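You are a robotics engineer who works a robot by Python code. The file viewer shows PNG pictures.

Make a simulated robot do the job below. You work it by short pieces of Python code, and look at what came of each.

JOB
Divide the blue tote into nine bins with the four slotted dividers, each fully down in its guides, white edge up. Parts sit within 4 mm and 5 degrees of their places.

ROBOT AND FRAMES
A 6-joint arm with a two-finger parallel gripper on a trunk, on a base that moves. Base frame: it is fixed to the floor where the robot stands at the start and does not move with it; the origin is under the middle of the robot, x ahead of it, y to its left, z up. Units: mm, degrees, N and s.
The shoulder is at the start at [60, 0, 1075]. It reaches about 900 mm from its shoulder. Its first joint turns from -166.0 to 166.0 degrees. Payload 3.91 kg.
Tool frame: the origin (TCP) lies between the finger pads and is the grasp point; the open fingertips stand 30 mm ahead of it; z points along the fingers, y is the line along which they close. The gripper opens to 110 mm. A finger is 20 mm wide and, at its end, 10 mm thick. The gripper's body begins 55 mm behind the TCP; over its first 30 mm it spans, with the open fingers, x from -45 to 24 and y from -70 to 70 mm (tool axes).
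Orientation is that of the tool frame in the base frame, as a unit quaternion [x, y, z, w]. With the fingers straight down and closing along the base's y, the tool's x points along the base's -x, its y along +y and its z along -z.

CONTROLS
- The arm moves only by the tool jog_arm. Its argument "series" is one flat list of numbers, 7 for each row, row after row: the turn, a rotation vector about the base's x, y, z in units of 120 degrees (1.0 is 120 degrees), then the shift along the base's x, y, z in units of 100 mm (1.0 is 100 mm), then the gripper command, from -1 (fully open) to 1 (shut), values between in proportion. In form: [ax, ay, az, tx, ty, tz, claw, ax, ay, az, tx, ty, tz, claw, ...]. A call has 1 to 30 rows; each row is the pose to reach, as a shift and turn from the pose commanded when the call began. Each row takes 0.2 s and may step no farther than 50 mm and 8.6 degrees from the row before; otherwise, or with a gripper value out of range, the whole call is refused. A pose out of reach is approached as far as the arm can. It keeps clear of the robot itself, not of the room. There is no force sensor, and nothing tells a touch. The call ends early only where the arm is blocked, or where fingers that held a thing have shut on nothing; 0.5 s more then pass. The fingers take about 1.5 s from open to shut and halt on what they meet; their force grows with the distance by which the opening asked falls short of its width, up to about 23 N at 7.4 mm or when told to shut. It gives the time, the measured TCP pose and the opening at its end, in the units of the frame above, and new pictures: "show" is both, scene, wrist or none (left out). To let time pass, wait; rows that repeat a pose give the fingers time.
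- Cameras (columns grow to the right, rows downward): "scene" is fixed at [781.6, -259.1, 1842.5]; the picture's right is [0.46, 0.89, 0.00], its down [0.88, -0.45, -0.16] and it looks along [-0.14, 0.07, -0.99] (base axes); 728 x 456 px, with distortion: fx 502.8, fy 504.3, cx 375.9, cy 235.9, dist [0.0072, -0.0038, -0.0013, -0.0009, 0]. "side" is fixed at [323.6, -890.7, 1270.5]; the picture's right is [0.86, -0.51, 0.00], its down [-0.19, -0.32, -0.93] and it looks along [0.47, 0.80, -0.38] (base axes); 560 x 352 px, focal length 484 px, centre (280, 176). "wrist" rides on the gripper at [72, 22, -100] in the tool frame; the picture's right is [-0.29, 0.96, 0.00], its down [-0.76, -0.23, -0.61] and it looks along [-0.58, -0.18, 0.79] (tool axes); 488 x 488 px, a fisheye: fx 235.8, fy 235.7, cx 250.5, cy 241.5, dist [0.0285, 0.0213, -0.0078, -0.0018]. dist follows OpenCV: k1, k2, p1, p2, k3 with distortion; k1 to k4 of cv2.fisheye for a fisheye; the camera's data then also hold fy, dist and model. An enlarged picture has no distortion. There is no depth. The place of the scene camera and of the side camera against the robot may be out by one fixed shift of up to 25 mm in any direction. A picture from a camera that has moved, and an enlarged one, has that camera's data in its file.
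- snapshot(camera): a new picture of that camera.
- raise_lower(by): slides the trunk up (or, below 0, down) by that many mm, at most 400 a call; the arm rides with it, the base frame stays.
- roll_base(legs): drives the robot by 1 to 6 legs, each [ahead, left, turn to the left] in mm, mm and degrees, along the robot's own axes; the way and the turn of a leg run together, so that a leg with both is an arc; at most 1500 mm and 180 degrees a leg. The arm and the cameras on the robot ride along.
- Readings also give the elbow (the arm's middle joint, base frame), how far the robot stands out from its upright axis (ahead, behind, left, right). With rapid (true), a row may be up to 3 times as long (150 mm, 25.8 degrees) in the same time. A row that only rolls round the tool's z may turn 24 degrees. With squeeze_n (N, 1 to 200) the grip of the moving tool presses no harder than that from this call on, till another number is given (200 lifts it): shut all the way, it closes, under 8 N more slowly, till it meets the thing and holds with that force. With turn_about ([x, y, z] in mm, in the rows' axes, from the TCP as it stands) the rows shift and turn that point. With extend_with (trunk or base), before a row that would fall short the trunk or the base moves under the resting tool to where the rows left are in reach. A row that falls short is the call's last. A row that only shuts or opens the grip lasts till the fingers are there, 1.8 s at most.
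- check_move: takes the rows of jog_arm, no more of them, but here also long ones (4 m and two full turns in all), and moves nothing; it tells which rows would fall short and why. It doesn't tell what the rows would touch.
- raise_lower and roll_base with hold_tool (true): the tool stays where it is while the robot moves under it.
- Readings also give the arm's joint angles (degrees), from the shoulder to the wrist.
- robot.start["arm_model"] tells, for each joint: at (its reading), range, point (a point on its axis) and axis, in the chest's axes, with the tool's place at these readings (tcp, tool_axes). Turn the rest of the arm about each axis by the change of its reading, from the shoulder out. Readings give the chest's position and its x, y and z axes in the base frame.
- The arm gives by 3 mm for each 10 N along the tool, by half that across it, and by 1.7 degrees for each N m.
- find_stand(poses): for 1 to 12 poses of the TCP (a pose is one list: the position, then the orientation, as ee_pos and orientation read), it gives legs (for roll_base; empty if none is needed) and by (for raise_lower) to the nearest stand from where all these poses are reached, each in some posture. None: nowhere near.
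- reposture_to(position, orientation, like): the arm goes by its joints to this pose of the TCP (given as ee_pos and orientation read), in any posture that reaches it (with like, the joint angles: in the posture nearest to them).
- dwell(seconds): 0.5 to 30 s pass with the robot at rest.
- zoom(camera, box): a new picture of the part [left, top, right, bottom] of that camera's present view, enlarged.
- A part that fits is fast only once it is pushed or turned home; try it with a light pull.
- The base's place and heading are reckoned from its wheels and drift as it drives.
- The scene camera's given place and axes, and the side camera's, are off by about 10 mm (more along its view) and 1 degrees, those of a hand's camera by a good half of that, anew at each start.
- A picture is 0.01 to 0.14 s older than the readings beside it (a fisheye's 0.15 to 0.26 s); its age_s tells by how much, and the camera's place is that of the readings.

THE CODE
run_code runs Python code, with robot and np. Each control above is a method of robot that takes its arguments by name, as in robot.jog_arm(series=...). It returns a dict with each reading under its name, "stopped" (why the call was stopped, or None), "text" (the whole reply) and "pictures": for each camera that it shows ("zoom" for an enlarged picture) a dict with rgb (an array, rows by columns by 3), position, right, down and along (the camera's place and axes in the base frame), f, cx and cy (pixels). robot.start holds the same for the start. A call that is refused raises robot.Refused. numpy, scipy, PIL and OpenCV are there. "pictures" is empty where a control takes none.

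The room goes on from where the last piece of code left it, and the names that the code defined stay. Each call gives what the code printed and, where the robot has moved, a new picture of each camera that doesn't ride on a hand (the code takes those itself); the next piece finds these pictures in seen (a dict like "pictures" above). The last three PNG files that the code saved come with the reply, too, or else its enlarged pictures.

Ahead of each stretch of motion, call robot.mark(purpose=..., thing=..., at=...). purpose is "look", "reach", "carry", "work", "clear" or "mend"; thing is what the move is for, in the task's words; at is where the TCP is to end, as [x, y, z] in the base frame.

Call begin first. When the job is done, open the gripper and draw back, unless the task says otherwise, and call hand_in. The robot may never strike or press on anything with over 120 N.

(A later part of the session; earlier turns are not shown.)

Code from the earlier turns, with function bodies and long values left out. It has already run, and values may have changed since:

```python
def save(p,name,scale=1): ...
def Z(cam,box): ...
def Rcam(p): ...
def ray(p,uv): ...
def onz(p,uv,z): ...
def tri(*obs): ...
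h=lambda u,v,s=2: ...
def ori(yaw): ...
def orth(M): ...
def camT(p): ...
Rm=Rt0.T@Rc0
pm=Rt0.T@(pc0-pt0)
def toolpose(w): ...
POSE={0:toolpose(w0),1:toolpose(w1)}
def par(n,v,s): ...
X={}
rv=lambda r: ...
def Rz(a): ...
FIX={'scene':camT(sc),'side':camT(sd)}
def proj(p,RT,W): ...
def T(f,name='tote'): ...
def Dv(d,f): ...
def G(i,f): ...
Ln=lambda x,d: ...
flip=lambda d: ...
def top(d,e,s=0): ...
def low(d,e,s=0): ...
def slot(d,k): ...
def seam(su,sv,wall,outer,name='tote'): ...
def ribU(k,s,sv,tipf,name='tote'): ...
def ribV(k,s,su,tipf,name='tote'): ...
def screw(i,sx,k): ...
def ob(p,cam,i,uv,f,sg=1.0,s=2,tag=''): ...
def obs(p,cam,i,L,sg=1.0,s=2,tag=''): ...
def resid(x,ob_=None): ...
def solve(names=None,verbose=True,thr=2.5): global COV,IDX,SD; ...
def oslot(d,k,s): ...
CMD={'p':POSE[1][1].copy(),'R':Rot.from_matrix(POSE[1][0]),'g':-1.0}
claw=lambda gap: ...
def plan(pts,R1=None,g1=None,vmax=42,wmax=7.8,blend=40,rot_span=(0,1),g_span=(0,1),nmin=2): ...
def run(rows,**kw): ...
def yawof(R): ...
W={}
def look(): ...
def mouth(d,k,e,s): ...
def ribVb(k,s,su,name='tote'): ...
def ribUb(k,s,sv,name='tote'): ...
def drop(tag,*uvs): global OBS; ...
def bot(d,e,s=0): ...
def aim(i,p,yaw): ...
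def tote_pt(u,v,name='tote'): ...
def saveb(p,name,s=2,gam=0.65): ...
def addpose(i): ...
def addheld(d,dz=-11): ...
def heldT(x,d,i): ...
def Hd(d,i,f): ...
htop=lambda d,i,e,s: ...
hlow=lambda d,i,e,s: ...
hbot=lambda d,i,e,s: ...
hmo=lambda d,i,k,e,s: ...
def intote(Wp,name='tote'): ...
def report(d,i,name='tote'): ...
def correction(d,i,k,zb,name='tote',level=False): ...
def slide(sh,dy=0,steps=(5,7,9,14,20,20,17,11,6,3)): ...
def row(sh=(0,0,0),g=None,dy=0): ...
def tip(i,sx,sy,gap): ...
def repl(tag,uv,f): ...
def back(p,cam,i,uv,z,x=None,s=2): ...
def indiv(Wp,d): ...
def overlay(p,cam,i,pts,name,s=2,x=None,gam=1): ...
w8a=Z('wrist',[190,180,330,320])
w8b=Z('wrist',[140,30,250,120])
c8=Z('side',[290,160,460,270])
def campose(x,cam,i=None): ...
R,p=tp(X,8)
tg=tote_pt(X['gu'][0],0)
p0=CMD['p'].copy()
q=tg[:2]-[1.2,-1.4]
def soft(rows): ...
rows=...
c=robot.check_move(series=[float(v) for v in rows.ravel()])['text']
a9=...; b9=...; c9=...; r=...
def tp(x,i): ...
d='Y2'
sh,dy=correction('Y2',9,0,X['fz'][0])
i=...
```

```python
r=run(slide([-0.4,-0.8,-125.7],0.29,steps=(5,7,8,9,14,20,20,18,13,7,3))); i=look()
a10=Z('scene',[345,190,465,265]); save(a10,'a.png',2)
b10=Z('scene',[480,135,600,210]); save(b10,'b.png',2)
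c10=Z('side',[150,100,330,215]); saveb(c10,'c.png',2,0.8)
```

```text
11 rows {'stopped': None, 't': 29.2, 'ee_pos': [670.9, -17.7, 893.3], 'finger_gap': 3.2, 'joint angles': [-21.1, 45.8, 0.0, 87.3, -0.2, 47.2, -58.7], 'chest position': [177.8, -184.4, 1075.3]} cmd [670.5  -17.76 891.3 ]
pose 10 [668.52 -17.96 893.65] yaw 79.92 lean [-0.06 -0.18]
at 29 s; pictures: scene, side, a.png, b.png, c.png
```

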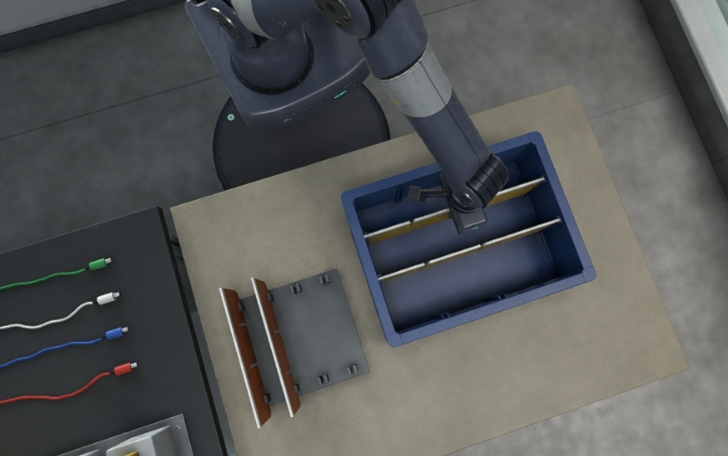

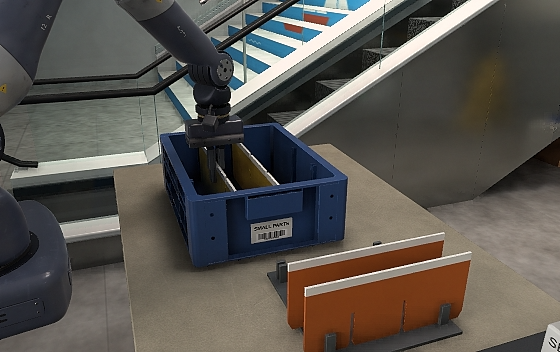

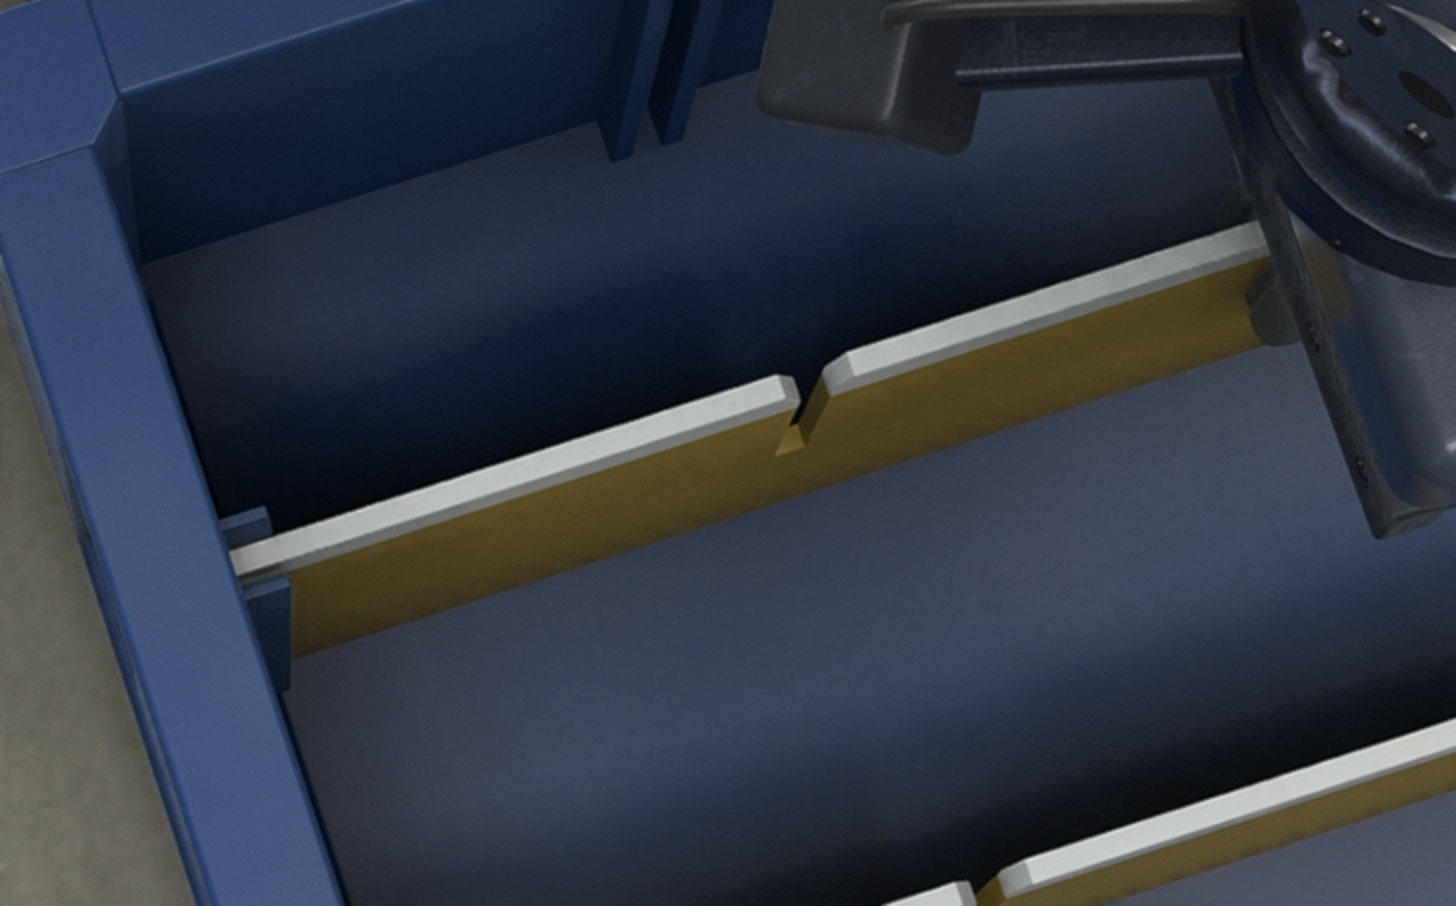

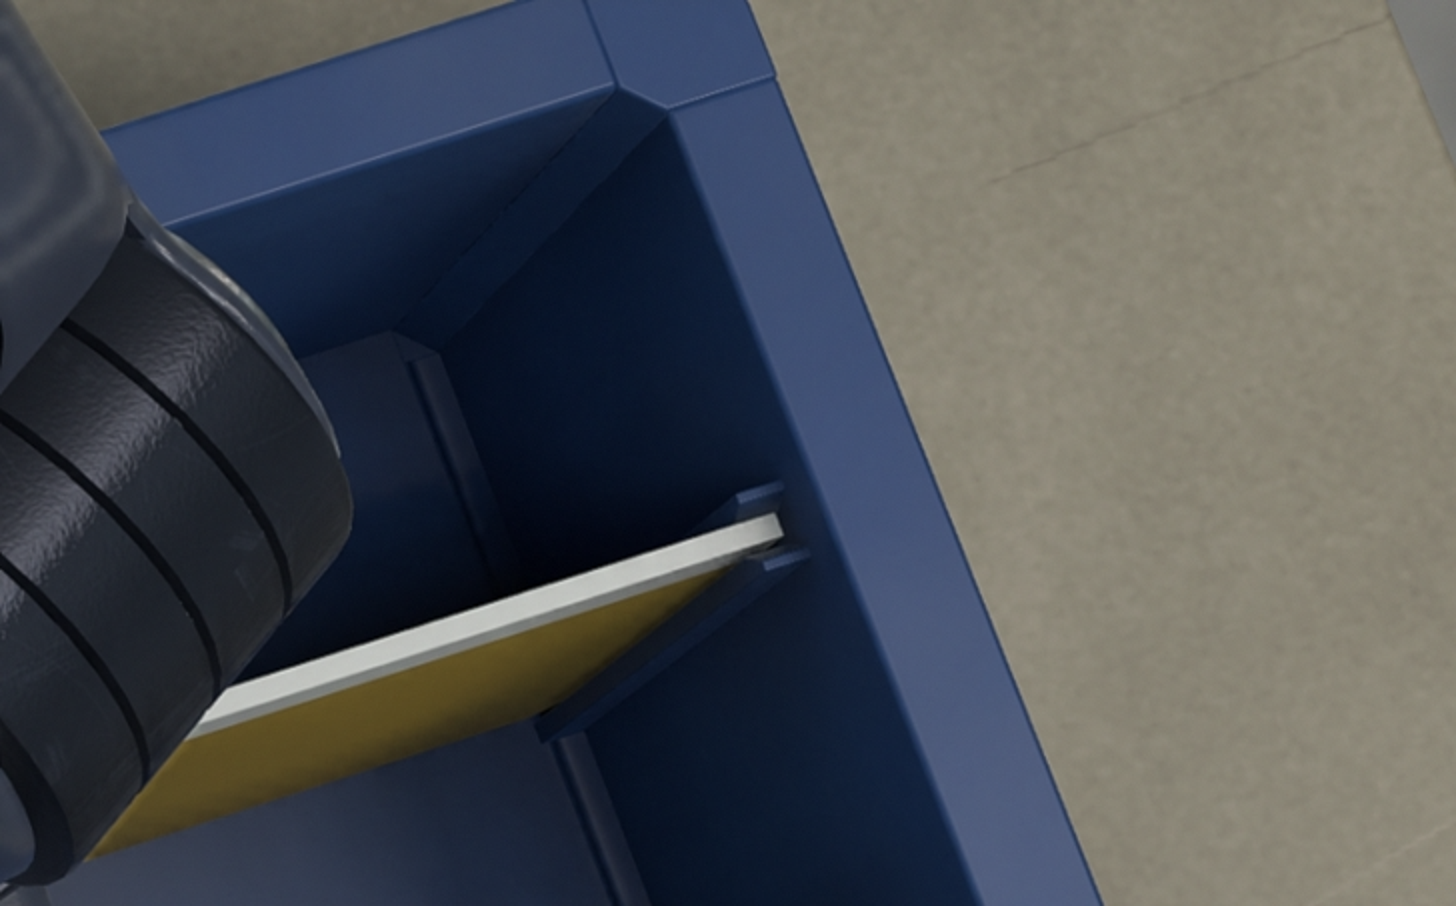

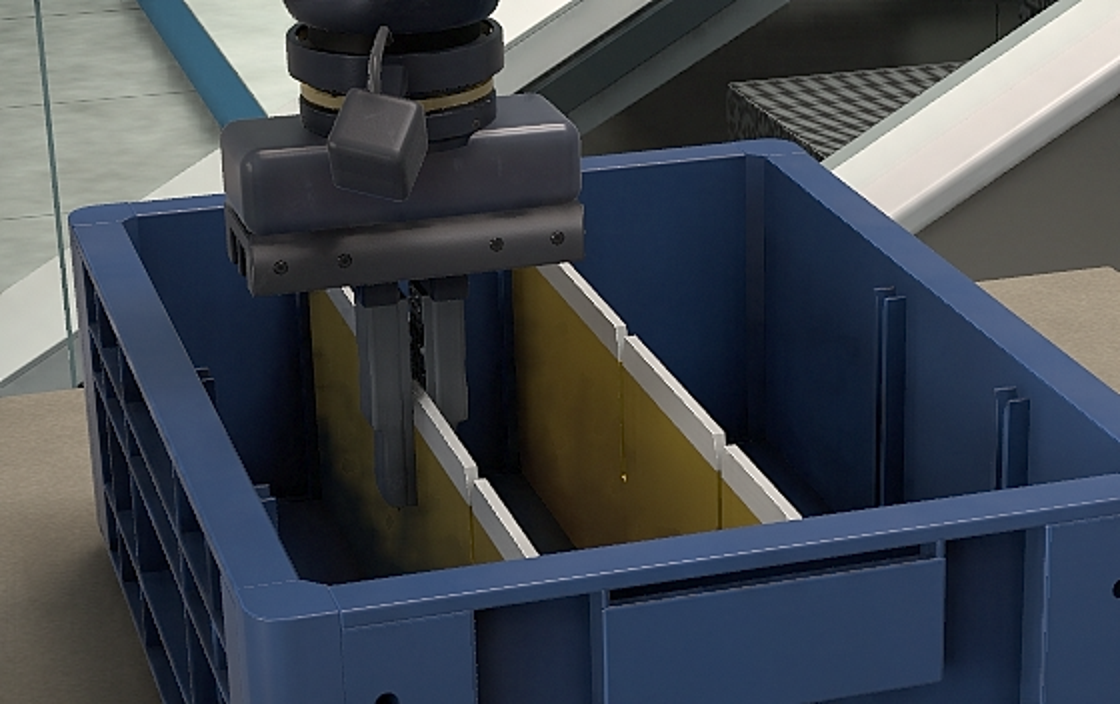

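```python
addpose(10); d='Y2'; i=10
obs(a10,'scene',None,[((777,375),hmo(d,i,0,-1,1)),((785,399),hmo(d,i,0,-1,-1)),((846,352),hmo(d,i,0,1,1)),((854,376),hmo(d,i,0,1,-1))],tag='a10')
obs(b10,'scene',None,[((774,513),htop(d,i,1,1)),((784,536),htop(d,i,1,-1)),((738,497),ribU(0,-1,1,1)),((782,484),ribU(0,-1,1,0))],tag='b10')
obs(c10,'side',None,[((281,267),screw(i,1,2)),((346,260),screw(i,1,1)),((497,244),screw(i,1,-1)),((558,238),screw(i,1,-2)),((471,466),hmo(d,i,0,1,0)),((480,480),hmo(d,i,0,-1,0))],tag='c10')
solve(verbose=['tote','zr','zt','toff','hY1','hY2','pn9','pn10','O1','O2'],thr=2); report('Y2',10)
for i in (8,9,10): print(i,tp(X,i)[1],yawof(tp(X,i)[0]))
```

```text
rms 0.4523119848380867
tote [727.54 -29.3  -10.26] +- [0.41 0.6  0.09]
zr [918.09] +- [1.01]
zt [898.23] +- [0.98]
toff [-0.17 -2.04 -0.03 -0.    0.02 -0.  ] +- [0.54 0.38 0.7  0.08 0.09 0.1 ]
hY1 [ -0.06  -0.03 -10.62   0.12  -0.1   -0.08] +- [0.32 0.19 0.64 0.13 0.13 0.1 ]
hY2 [  1.79   0.03 -11.24   0.04  -0.29   0.05] +- [1.06 0.28 0.73 0.15 0.16 0.13]
pn9 [ 0.66 -0.39  0.94  0.01 -0.01  0.08] +- [0.58 0.57 0.49 0.1  0.11 0.1 ]
pn10 [-0.03  0.1   0.15 -0.01  0.04 -0.09] +- [0.57 0.57 0.46 0.1  0.12 0.1 ]
O1 [ 733.35 -435.93  169.69] +- [0.61 0.57 0.13]
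O2 [ 722.7  -495.12  -10.29] +- [0.69 0.62 0.13]
end -1 top [ -57.96 -180.33  -13.27] low [ -58.   -180.19 -114.36] bot [ -58.01 -174.13 -124.95]
end 1 top [-58.25 178.64 -12.75] low [ -58.3   178.78 -113.85] bot [ -58.3   172.75 -124.45]
guides u [-58.2   24.03] v [-84.97  25.16] walls [129.52] [180.55] gz [-10.43] floor [-124.3]
8 [ 744.58 -378.62  887.27] -10.739933407887285
9 [ 671.14  -16.63 1018.07] 79.49430539161862
10 [670.54 -18.06 893.83] 79.84055285199534
at 29 s; pictures: none, as the robot has not moved
```

```python
p=CMD['p'].copy()
robot.mark(purpose='clear',thing='second long (yellow) slotted divider',at=[p[0],p[1],965])
g=claw(30); up=plan([[p[0],p[1],965]]); up[:,6]=g
r=run(np.vstack([row(g=g),up]))
t=np.r_[X['O2'][:2]-[0.6,-2.8],886.5]
robot.mark(purpose='reach',thing='first short (orange) slotted divider',at=list(t))
rows=soft(plan([[p[0],p[1]-15,995],[t[0],t[1],995],t],ori(X['O2'][2]),blend=45,rot_span=(0,0.86)))
print(np.c_[rows[:,2]*120,rows[:,3:6]*100+CMD['p']])
c=robot.check_move(series=[float(v) for v in rows.ravel()])['text']; print(c); assert 'every row' in c
r=run(rows); i=look(); save(W[i],'w.png',2)
w11a=Z('wrist',[190,180,330,320]); save(w11a,'a.png',2)
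c11=Z('side',[295,180,485,300]); saveb(c11,'c.png',2,0.8)
```

```text
5 rows {'stopped': None, 't': 31.7, 'ee_pos': [671.2, -17.4, 964.2], 'finger_gap': 30.0, 'joint angles': [-21.0, 38.1, 0.0, 85.2, -0.2, 56.9, -58.8], 'chest position': [178.1, -184.3, 1075.1]} cmd [670.5  -17.76 965.  ]
[[  -0.28  670.5   -25.05  979.58]
 [  -2.4   672.59  -51.33  995.  ]
 [  -7.6   677.13  -91.83  995.  ]
 [ -14.88  681.57 -131.31  995.  ]
 [ -22.45  685.37 -165.16  995.  ]
 [ -30.02  688.79 -195.64  995.  ]
 [ -37.59  692.02 -224.4   995.  ]
 [ -45.16  695.16 -252.43  995.  ]
 [ -52.73  698.31 -280.45  995.  ]
 [ -60.3   701.54 -309.23  995.  ]
 [ -67.87  704.96 -339.72  995.  ]
 [ -75.43  708.77 -373.6   995.  ]
 [ -82.71  713.2  -413.1   995.  ]
 [ -87.89  717.75 -453.59  994.71]
 [ -90.2   721.5  -487.06  975.37]
 [ -90.27  722.1  -492.32  935.41]
 [ -90.27  722.1  -492.32  902.8 ]
 [ -90.27  722.1  -492.32  890.58]
 [ -90.27  722.1  -492.32  886.5 ]]
every row is in reach
19 rows {'stopped': None, 't': 36.6, 'ee_pos': [722.3, -492.9, 885.7], 'finger_gap': 30.0, 'joint angles': [32.4, 59.4, 0.0, 60.6, 0.1, 60.0, -22.4], 'chest position': [177.9, -186.6, 1074.9]} cmd [ 722.1  -492.32  886.5 ]
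pose 11 [ 722.88 -491.66  886.59] yaw -10.15 lean [0.1  0.03]
at 37 s; pictures: scene, side, w.png, a.png, c.png
```

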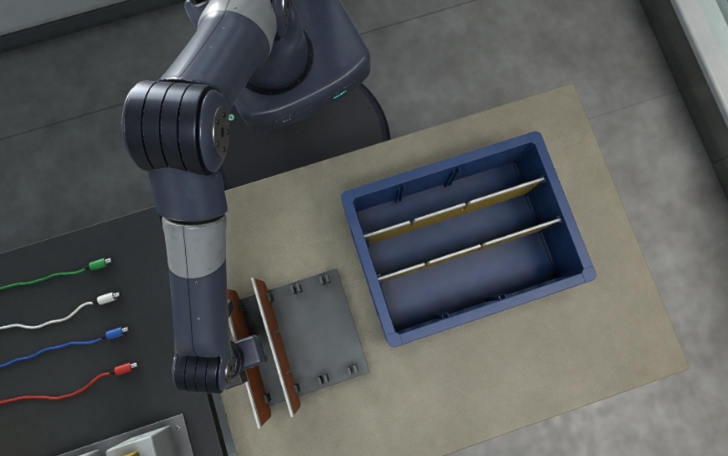

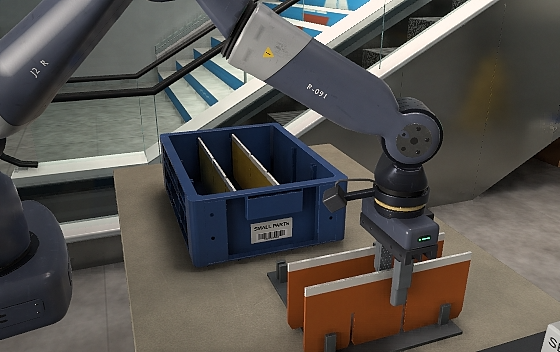

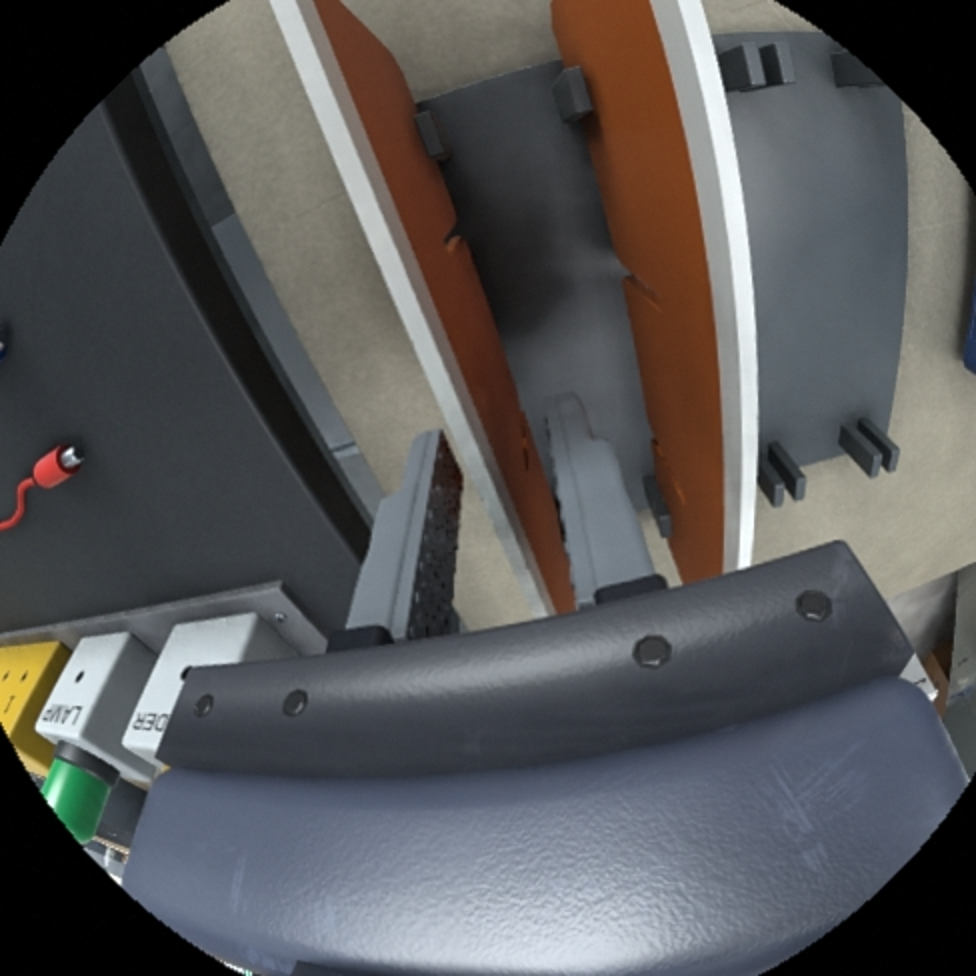

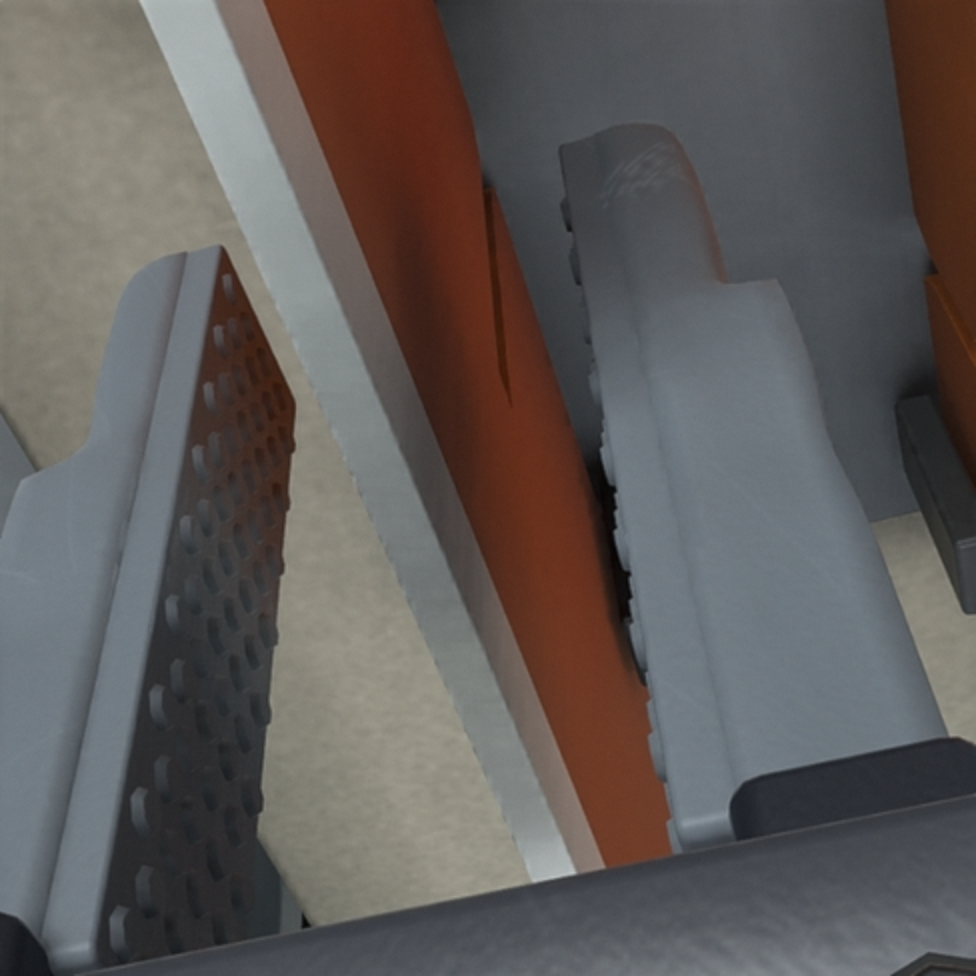

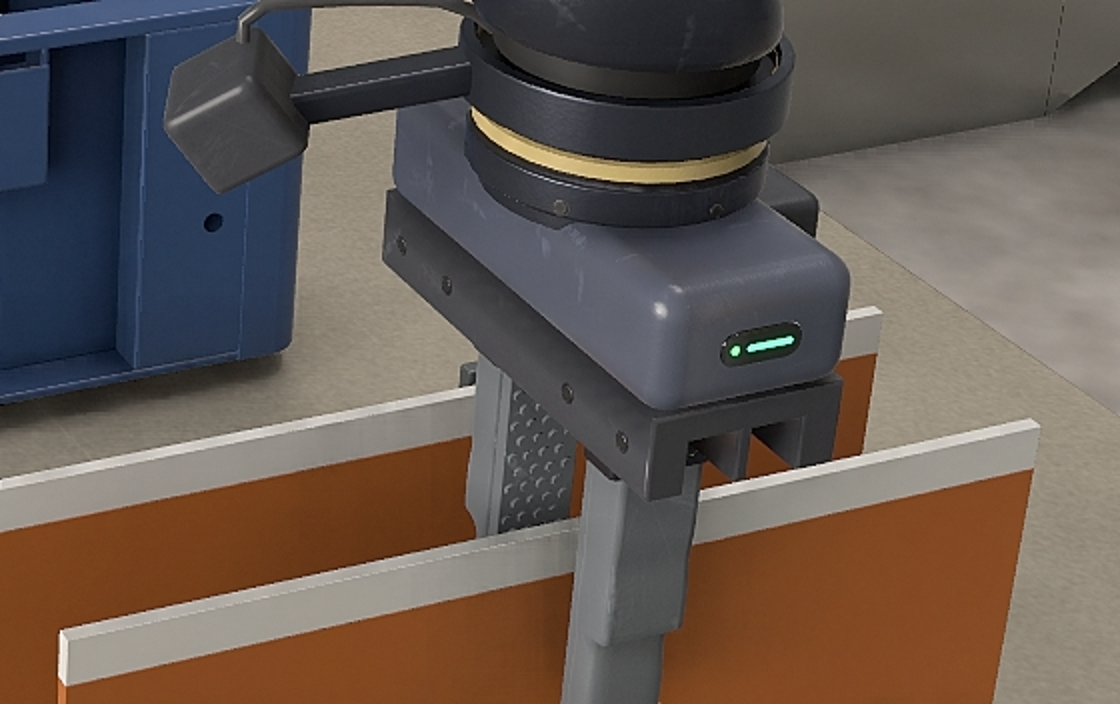

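```python
addpose(11); i=11
obs(c11,'side',None,[((403,245),screw(i,1,2)),((447,285),screw(i,1,1)),((568,393),screw(i,1,-1)),((622,441),screw(i,1,-2)),((1035,419),top('O2',1)),((879,307),top('O1',1)),((63,632),top('O2',-1))],tag='c11')
solve(verbose=['tote','pn11','O1','O2'],thr=2)
R,p=tp(X,11); print(p,yawof(R),'O2 centre in tool',R.T@(np.r_[X['O2'][:2],X['zt']]-p))
for uv in [(140,0),(215,0),(533,882),(577,873)]: print(R.T@(back(w11a,'wrist',11,uv,X['zt'][0])-p))
m11=Z('scene',[385,190,515,272]); save(m11,'a.png',2)
```

```text
rms 0.4505625565426604
tote [727.53 -29.33 -10.25] +- [0.41 0.6  0.09]
pn11 [-0.21 -0.12 -0.5   0.   -0.01 -0.01] +- [0.61 0.63 0.57 0.11 0.12 0.12]
O1 [ 733.47 -435.89  169.7 ] +- [0.59 0.55 0.13]
O2 [ 722.79 -495.01  -10.28] +- [0.66 0.59 0.13]
[ 722.5  -493.84  886.12] -10.149597560621736 O2 centre in tool [ -0.52  -1.08 -12.23]
[ 47.19  -1.12 -12.31]
[ 45.93   2.76 -12.3 ]
[-34.92  -1.29 -12.18]
[-34.9    2.58 -12.18]
at 37 s; pictures: a.png
```

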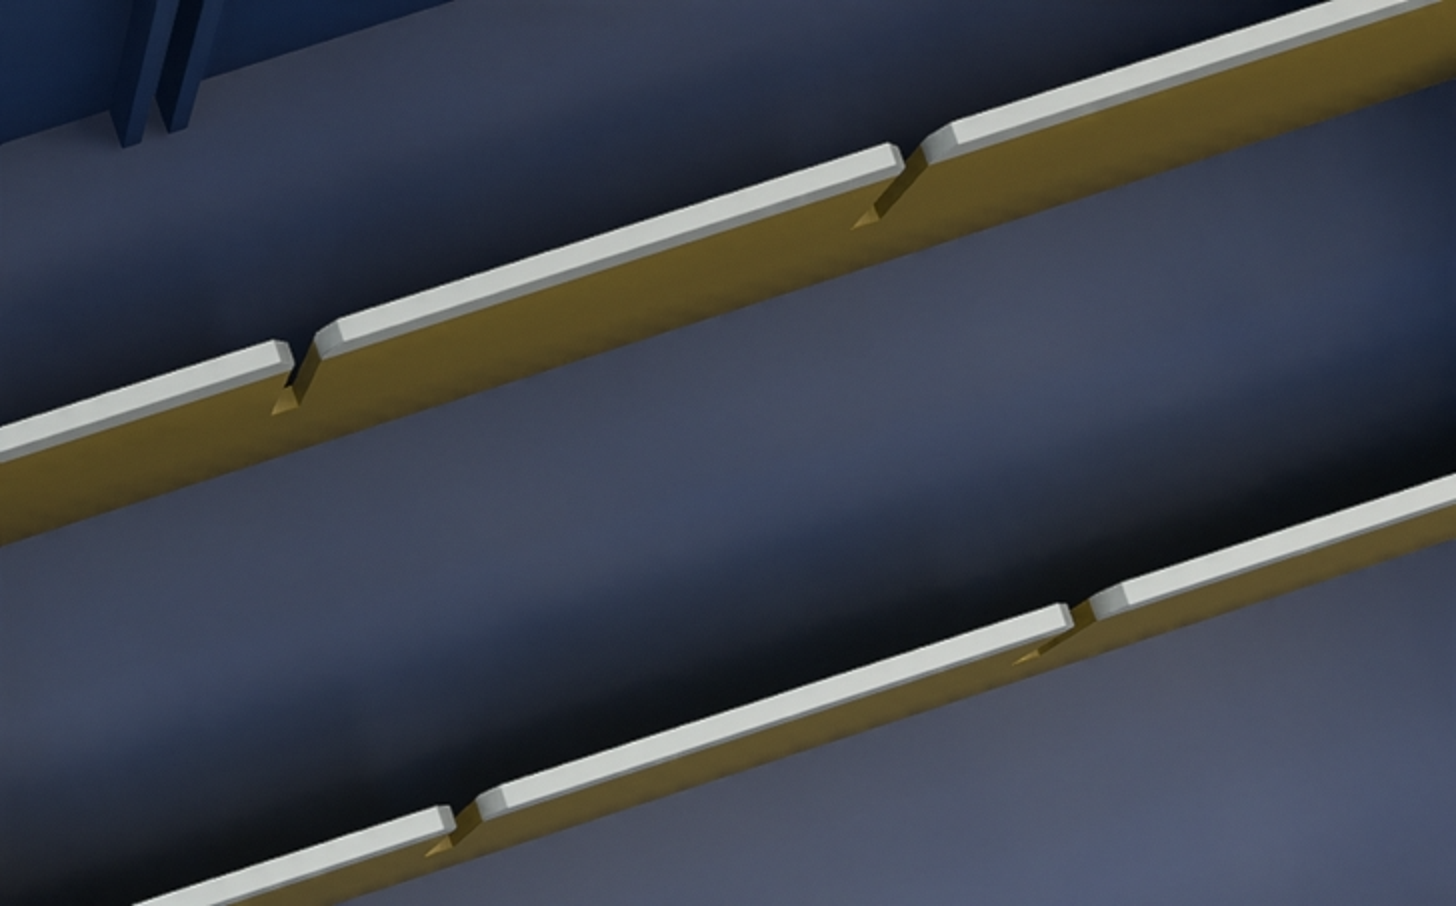

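```python
ztop=X['zr'][0]-12.8
for a,b in [((277,351),(340,330)),((891,153),(954,132)),((441,817),(505,796)),((1062,614),(1126,593))]: print('slot',intote((back(m11,'scene',None,a,ztop)+back(m11,'scene',None,b,ztop))/2))
r=run([row(g=1)])
assert 2<r['finger_gap']<5
tg=tote_pt(0,X['gv'][0]-0.4); print(tg)
p0=CMD['p'].copy(); q=tg[:2]-[1.0,-1.0]
robot.mark(purpose='carry',thing='first short (orange) slotted divider',at=[tg[0],tg[1],893])
rows=soft(plan([[p0[0],p0[1],1060],[q[0],q[1],1060],[q[0],q[1],1014.5]],ori(X['tote'][2]-0.05),blend=35))
c=robot.check_move(series=[float(v) for v in rows.ravel()])['text']; print(c); assert 'every row' in c
r=run(rows); i=look()
a12=Z('scene',[395,260,515,335]); save(a12,'a.png',2)
save(W[i],'w.png',2)
c12=Z('side',[160,85,360,210]); saveb(c12,'c.png',2,0.8)
```

```text
slot [-58.54 -85.85 -12.8 ]
slot [-58.7   24.09 -12.8 ]
slot [ 24.36 -85.23 -12.8 ]
slot [ 24.39  24.69 -12.8 ]
1 rows {'stopped': None, 't': 37.4, 'ee_pos': [722.2, -493.1, 885.8], 'finger_gap': 3.6, 'joint angles': [32.4, 59.4, 0.0, 60.5, 0.1, 60.1, -22.4], 'chest position': [177.9, -186.6, 1074.9]} cmd [ 722.1  -492.32  886.5 ]
[ 712.35 -113.32  918.17]
every row is in reach
17 rows {'stopped': None, 't': 41.8, 'ee_pos': [713.0, -113.2, 1015.2], 'finger_gap': 3.3, 'joint angles': [-8.5, 35.5, 0.0, 79.3, 0.1, 65.2, 18.5], 'chest position': [178.3, -184.3, 1075.5]} cmd [ 711.35 -112.32 1014.5 ]
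pose 12 [ 711.53 -111.76 1015.52] yaw -10.33 lean [0.07 0.1 ]
at 42 s; pictures: scene, side, a.png, w.png, c.png
```

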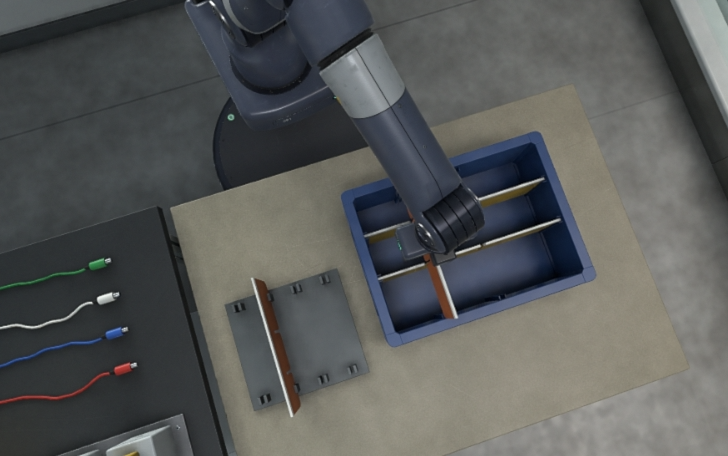

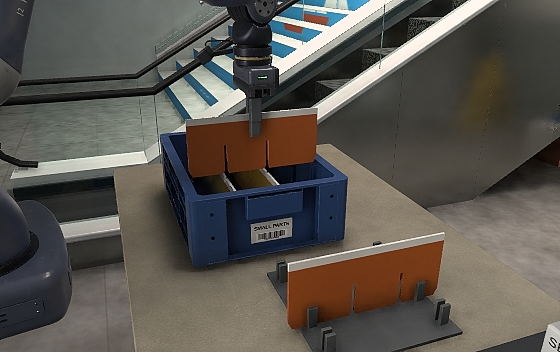

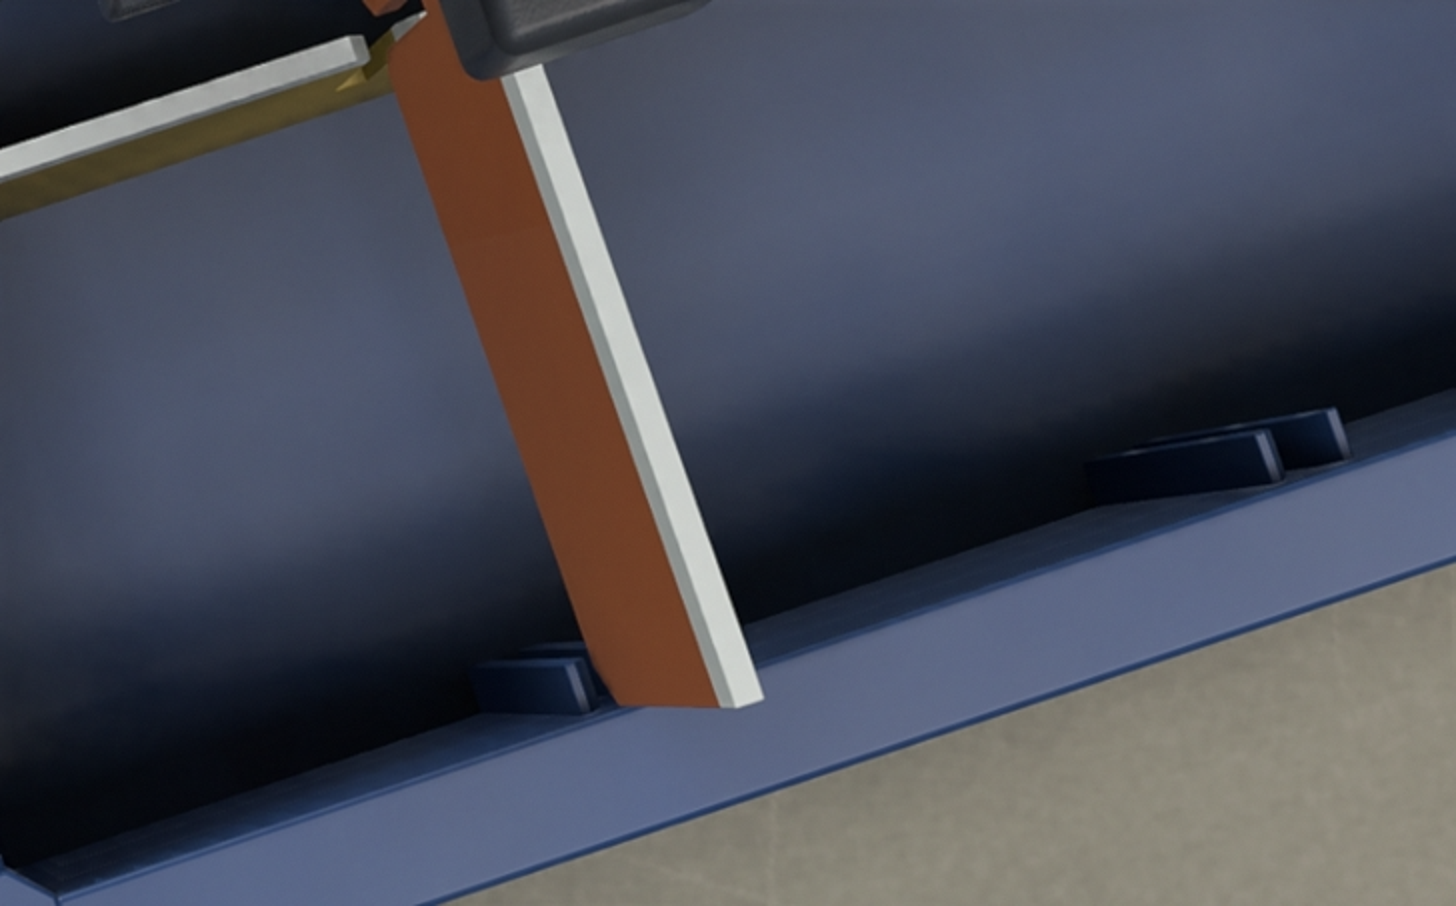

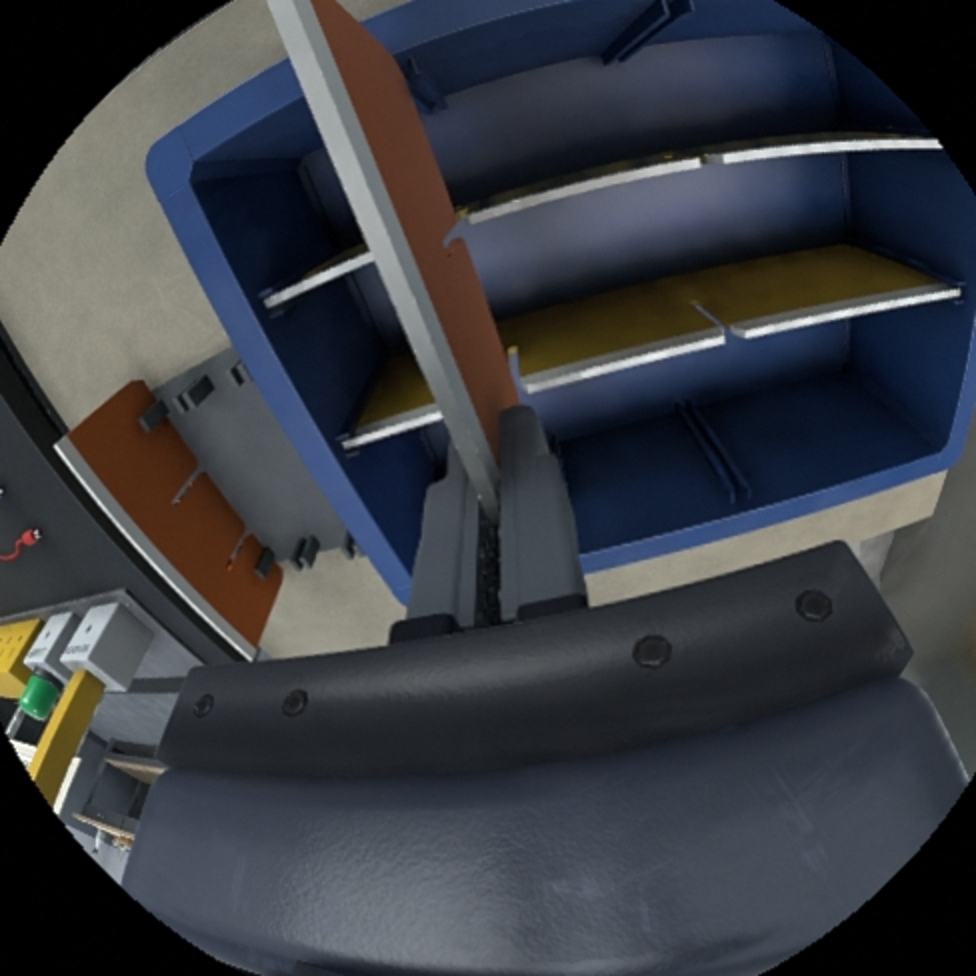

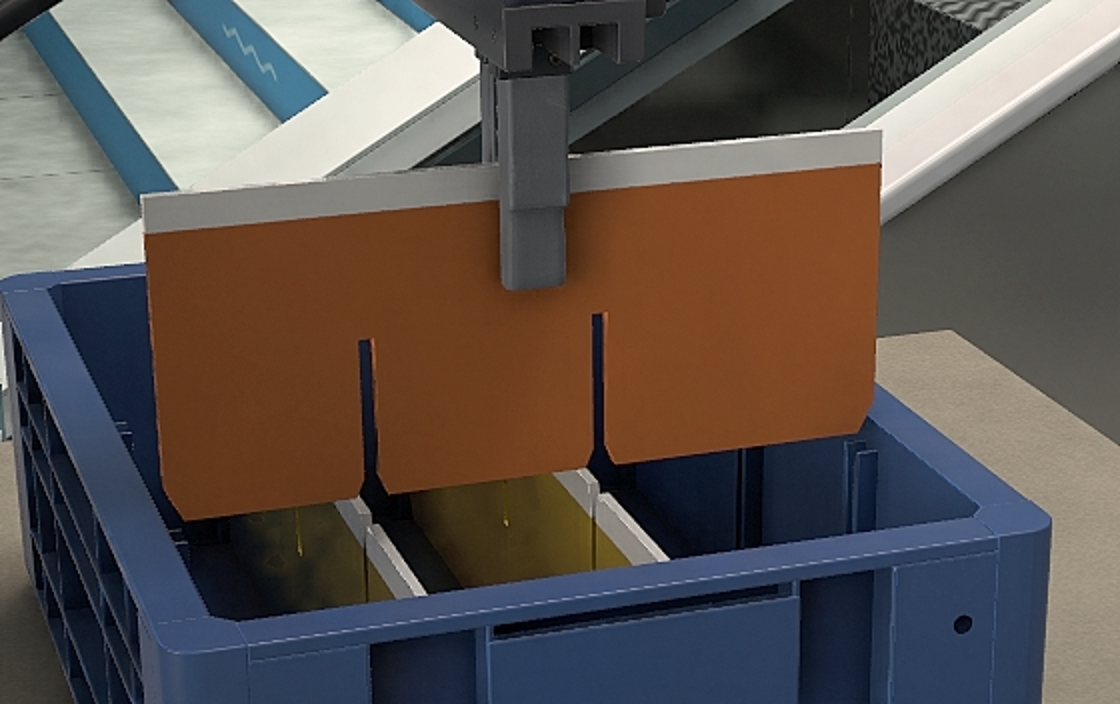

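```python
w12a=Z('wrist',[170,10,290,130]); saveb(w12a,'a.png')
w12b=Z('wrist',[215,70,395,255]); saveb(w12b,'b.png')
b12=Z('scene',[355,175,475,250]); save(b12,'c.png',2)
```

```text
at 42 s; pictures: a.png, b.png, c.png
```

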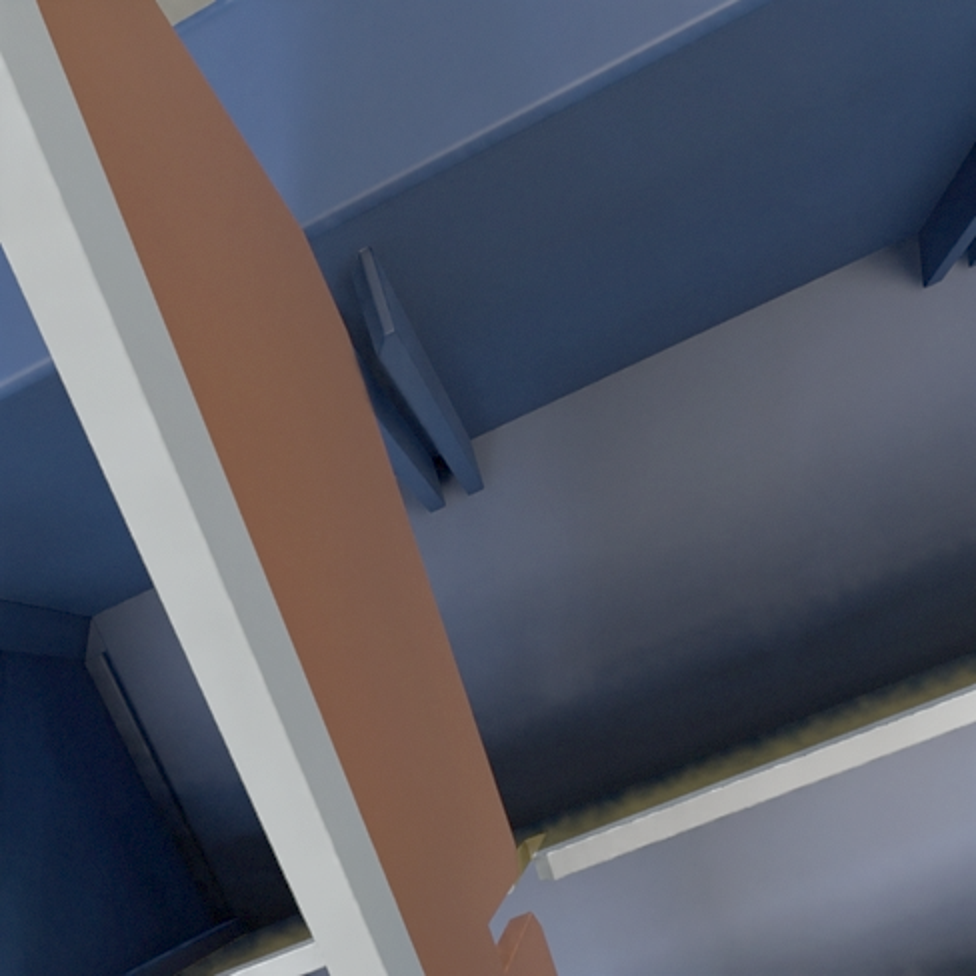

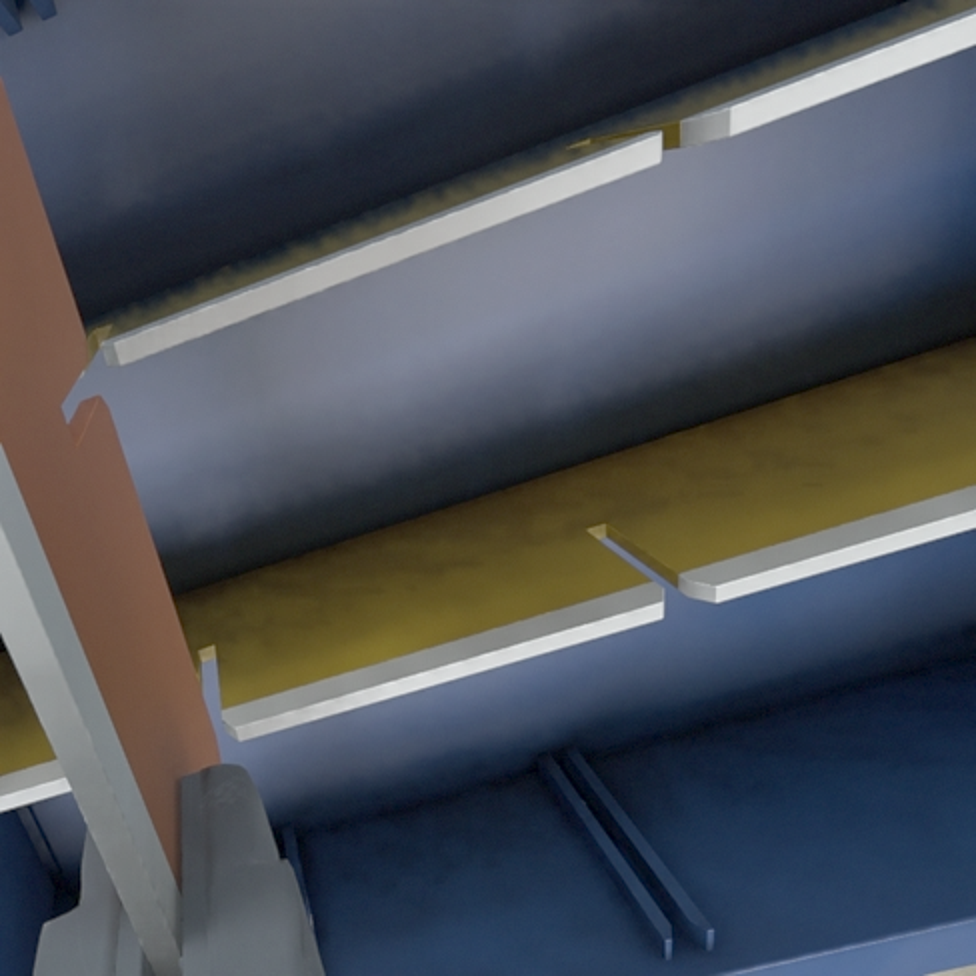

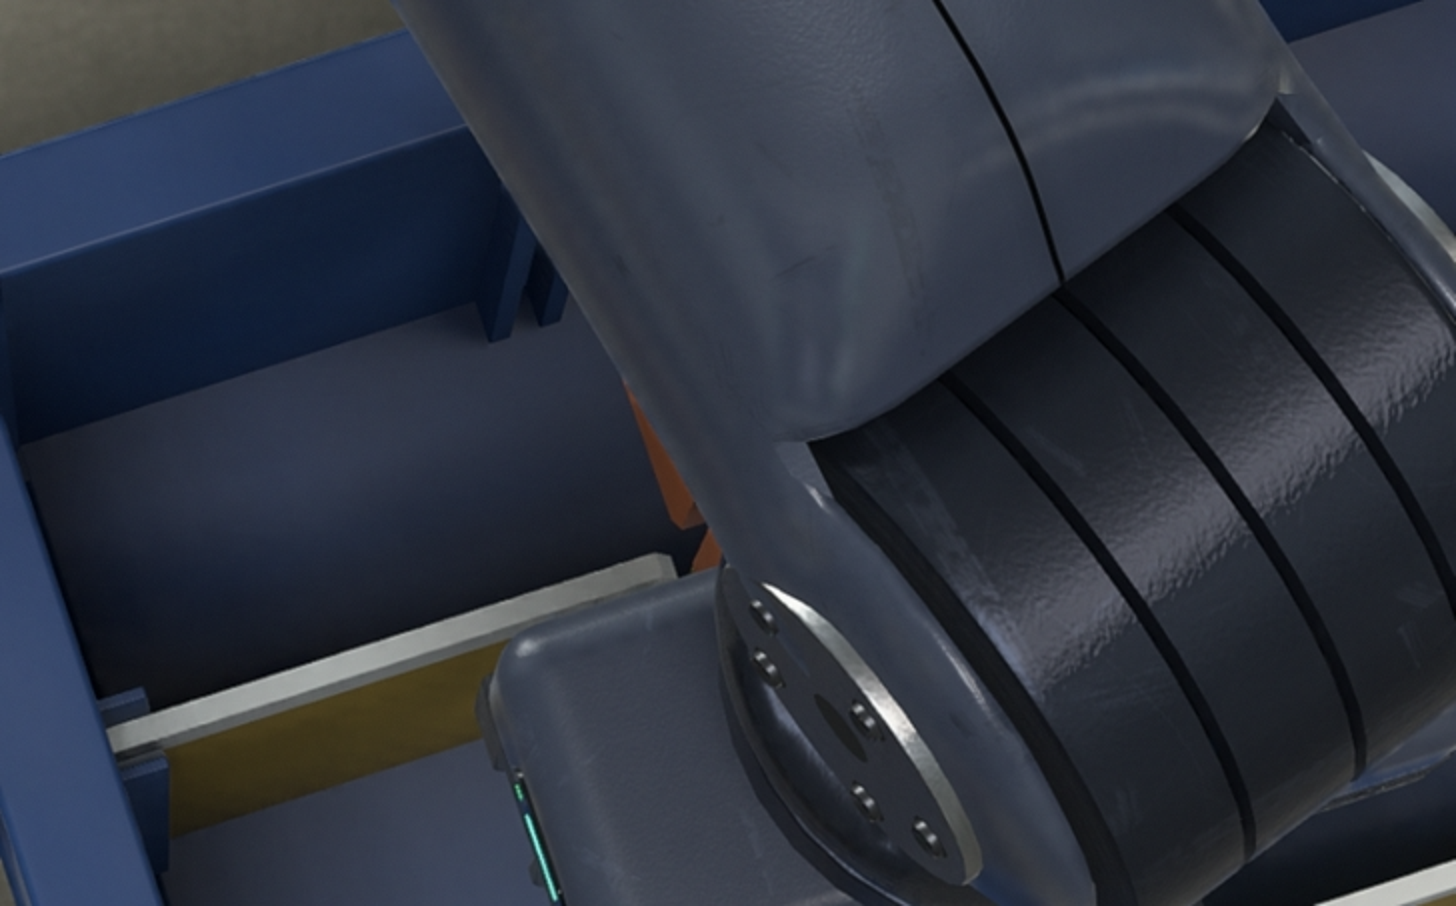

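```python
addpose(12); d='O2'; addheld(d,-12); i=12; par('lag12',[0,0,1],[0.4,0.4,1.5])
hsl=lambda d,i,k,s:Hd(d,i,lambda x:[x['so'][k],s*x['th'][0],x['sz'][0]])
obs(a12,'scene',None,[((736,708),htop(d,i,1,-1)),((764,699),htop(d,i,1,1)),((617,705),hlow(d,i,1,-1)),((572,663),ribV(0,-1,1,1)),((587,711),ribV(0,-1,1,0)),((1262,431),ribV(1,-1,1,1)),((1278,479),ribV(1,-1,1,0)),((1332,409),ribV(1,1,1,1)),((1348,456),ribV(1,1,1,0))],tag='a12')
obs(c12,'side',None,[((142,197),htop(d,i,-1,-1)),((882,130),htop(d,i,1,-1)),((164,494),hlow(d,i,-1,-1)),((183,521),hbot(d,i,-1,-1)),((875,403),hlow(d,i,1,-1)),((858,432),hbot(d,i,1,-1)),((367,339),hsl(d,i,0,-1)),((600,313),hsl(d,i,1,-1)),((475,21),screw(i,1,-1)),((495,35),screw(i,1,-2))],tag='c12')
obs(w12a,'wrist',i,[((290,213),hlow(d,i,-1,1)),((345,325),hbot(d,i,-1,1))],3,tag='w12a')
obs(w12a,'wrist',i,[((366,249),ribV(0,1,-1,0)),((389,333),ribV(0,1,-1,1)),((475,491),ribVb(0,1,-1)),((437,509),ribVb(0,-1,-1))],1.5,tag='w12a')
obs(w12b,'wrist',i,[((667,940),ribV(1,-1,1,1)),((668,959),ribV(1,-1,1,0)),((710,931),ribV(1,1,1,1)),((709,949),ribV(1,1,1,0))],tag='w12b')
solve(verbose=['tote','zr','hO2','pn12','lag12','so','Lo'],thr=2); report(d,i); sh,dy=correction(d,i,0,X['fz'][0])
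print([intote(hsl(d,i,k,0)(X)) for k in (0,1)],tp(X,12)[1])
```

```text
rms 0.47018020929762244
  out w12a [290. 213.] [1.35 2.36]
tote [727.48 -29.37 -10.23] +- [0.39 0.55 0.09]
zr [918.25] +- [0.99]
hO2 [ -0.91  -0.21 -11.04   0.14   0.09   0.1 ] +- [0.42 0.35 0.76 0.18 0.16 0.16]
pn12 [ 0.28 -0.11 -0.11  0.03  0.04  0.16] +- [0.5  0.48 0.46 0.1  0.1  0.09]
lag12 [ 0.06  0.17 -0.37] +- [0.35 0.34 0.65]
so [-57.59  23.76] +- [0.32 0.32]
Lo [128.52] +- [0.21]
end -1 top [-128.1   -86.25  108.45] low [-128.27  -86.27    7.31] bot [-122.31  -86.27   -3.3 ]
end 1 top [128.94 -86.35 108.02] low [128.77 -86.37   6.88] bot [122.78 -86.37  -3.71]
guides u [-58.15  24.05] v [-84.88  25.19] walls [129.4] [180.46] gz [-10.41] floor [-124.27]
shift [   0.02    1.46 -120.76] turn 0.02
[array([-57.27, -86.29,  52.54]), array([ 24.09, -86.32,  52.41])] [ 711.72 -113.99 1015.44]
at 42 s; pictures: none, as the robot has not moved
```

```python
r=run(slide([0.0,1.0,-122.8],0,steps=(4,5,6,7,10,16,20,20,16,10,6,3))); i=look()
a13=Z('scene',[395,260,515,335]); save(a13,'a.png',2)
saveb(W[i],'w.png',2,0.8)
c13=Z('side',[165,115,345,230]); saveb(c13,'c.png',2,0.8)
```

```text
12 rows {'stopped': None, 't': 44.5, 'ee_pos': [712.2, -111.7, 893.4], 'finger_gap': 3.3, 'joint angles': [-8.7, 47.4, 0.0, 84.0, 0.2, 48.7, 18.7], 'chest position': [178.0, -184.2, 1075.7]} cmd [ 711.35 -111.32  891.7 ]
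pose 13 [ 712.72 -110.26  893.98] yaw -10.27 lean [-0.01 -0.  ]
at 45 s; pictures: scene, side, a.png, w.png, c.png
```

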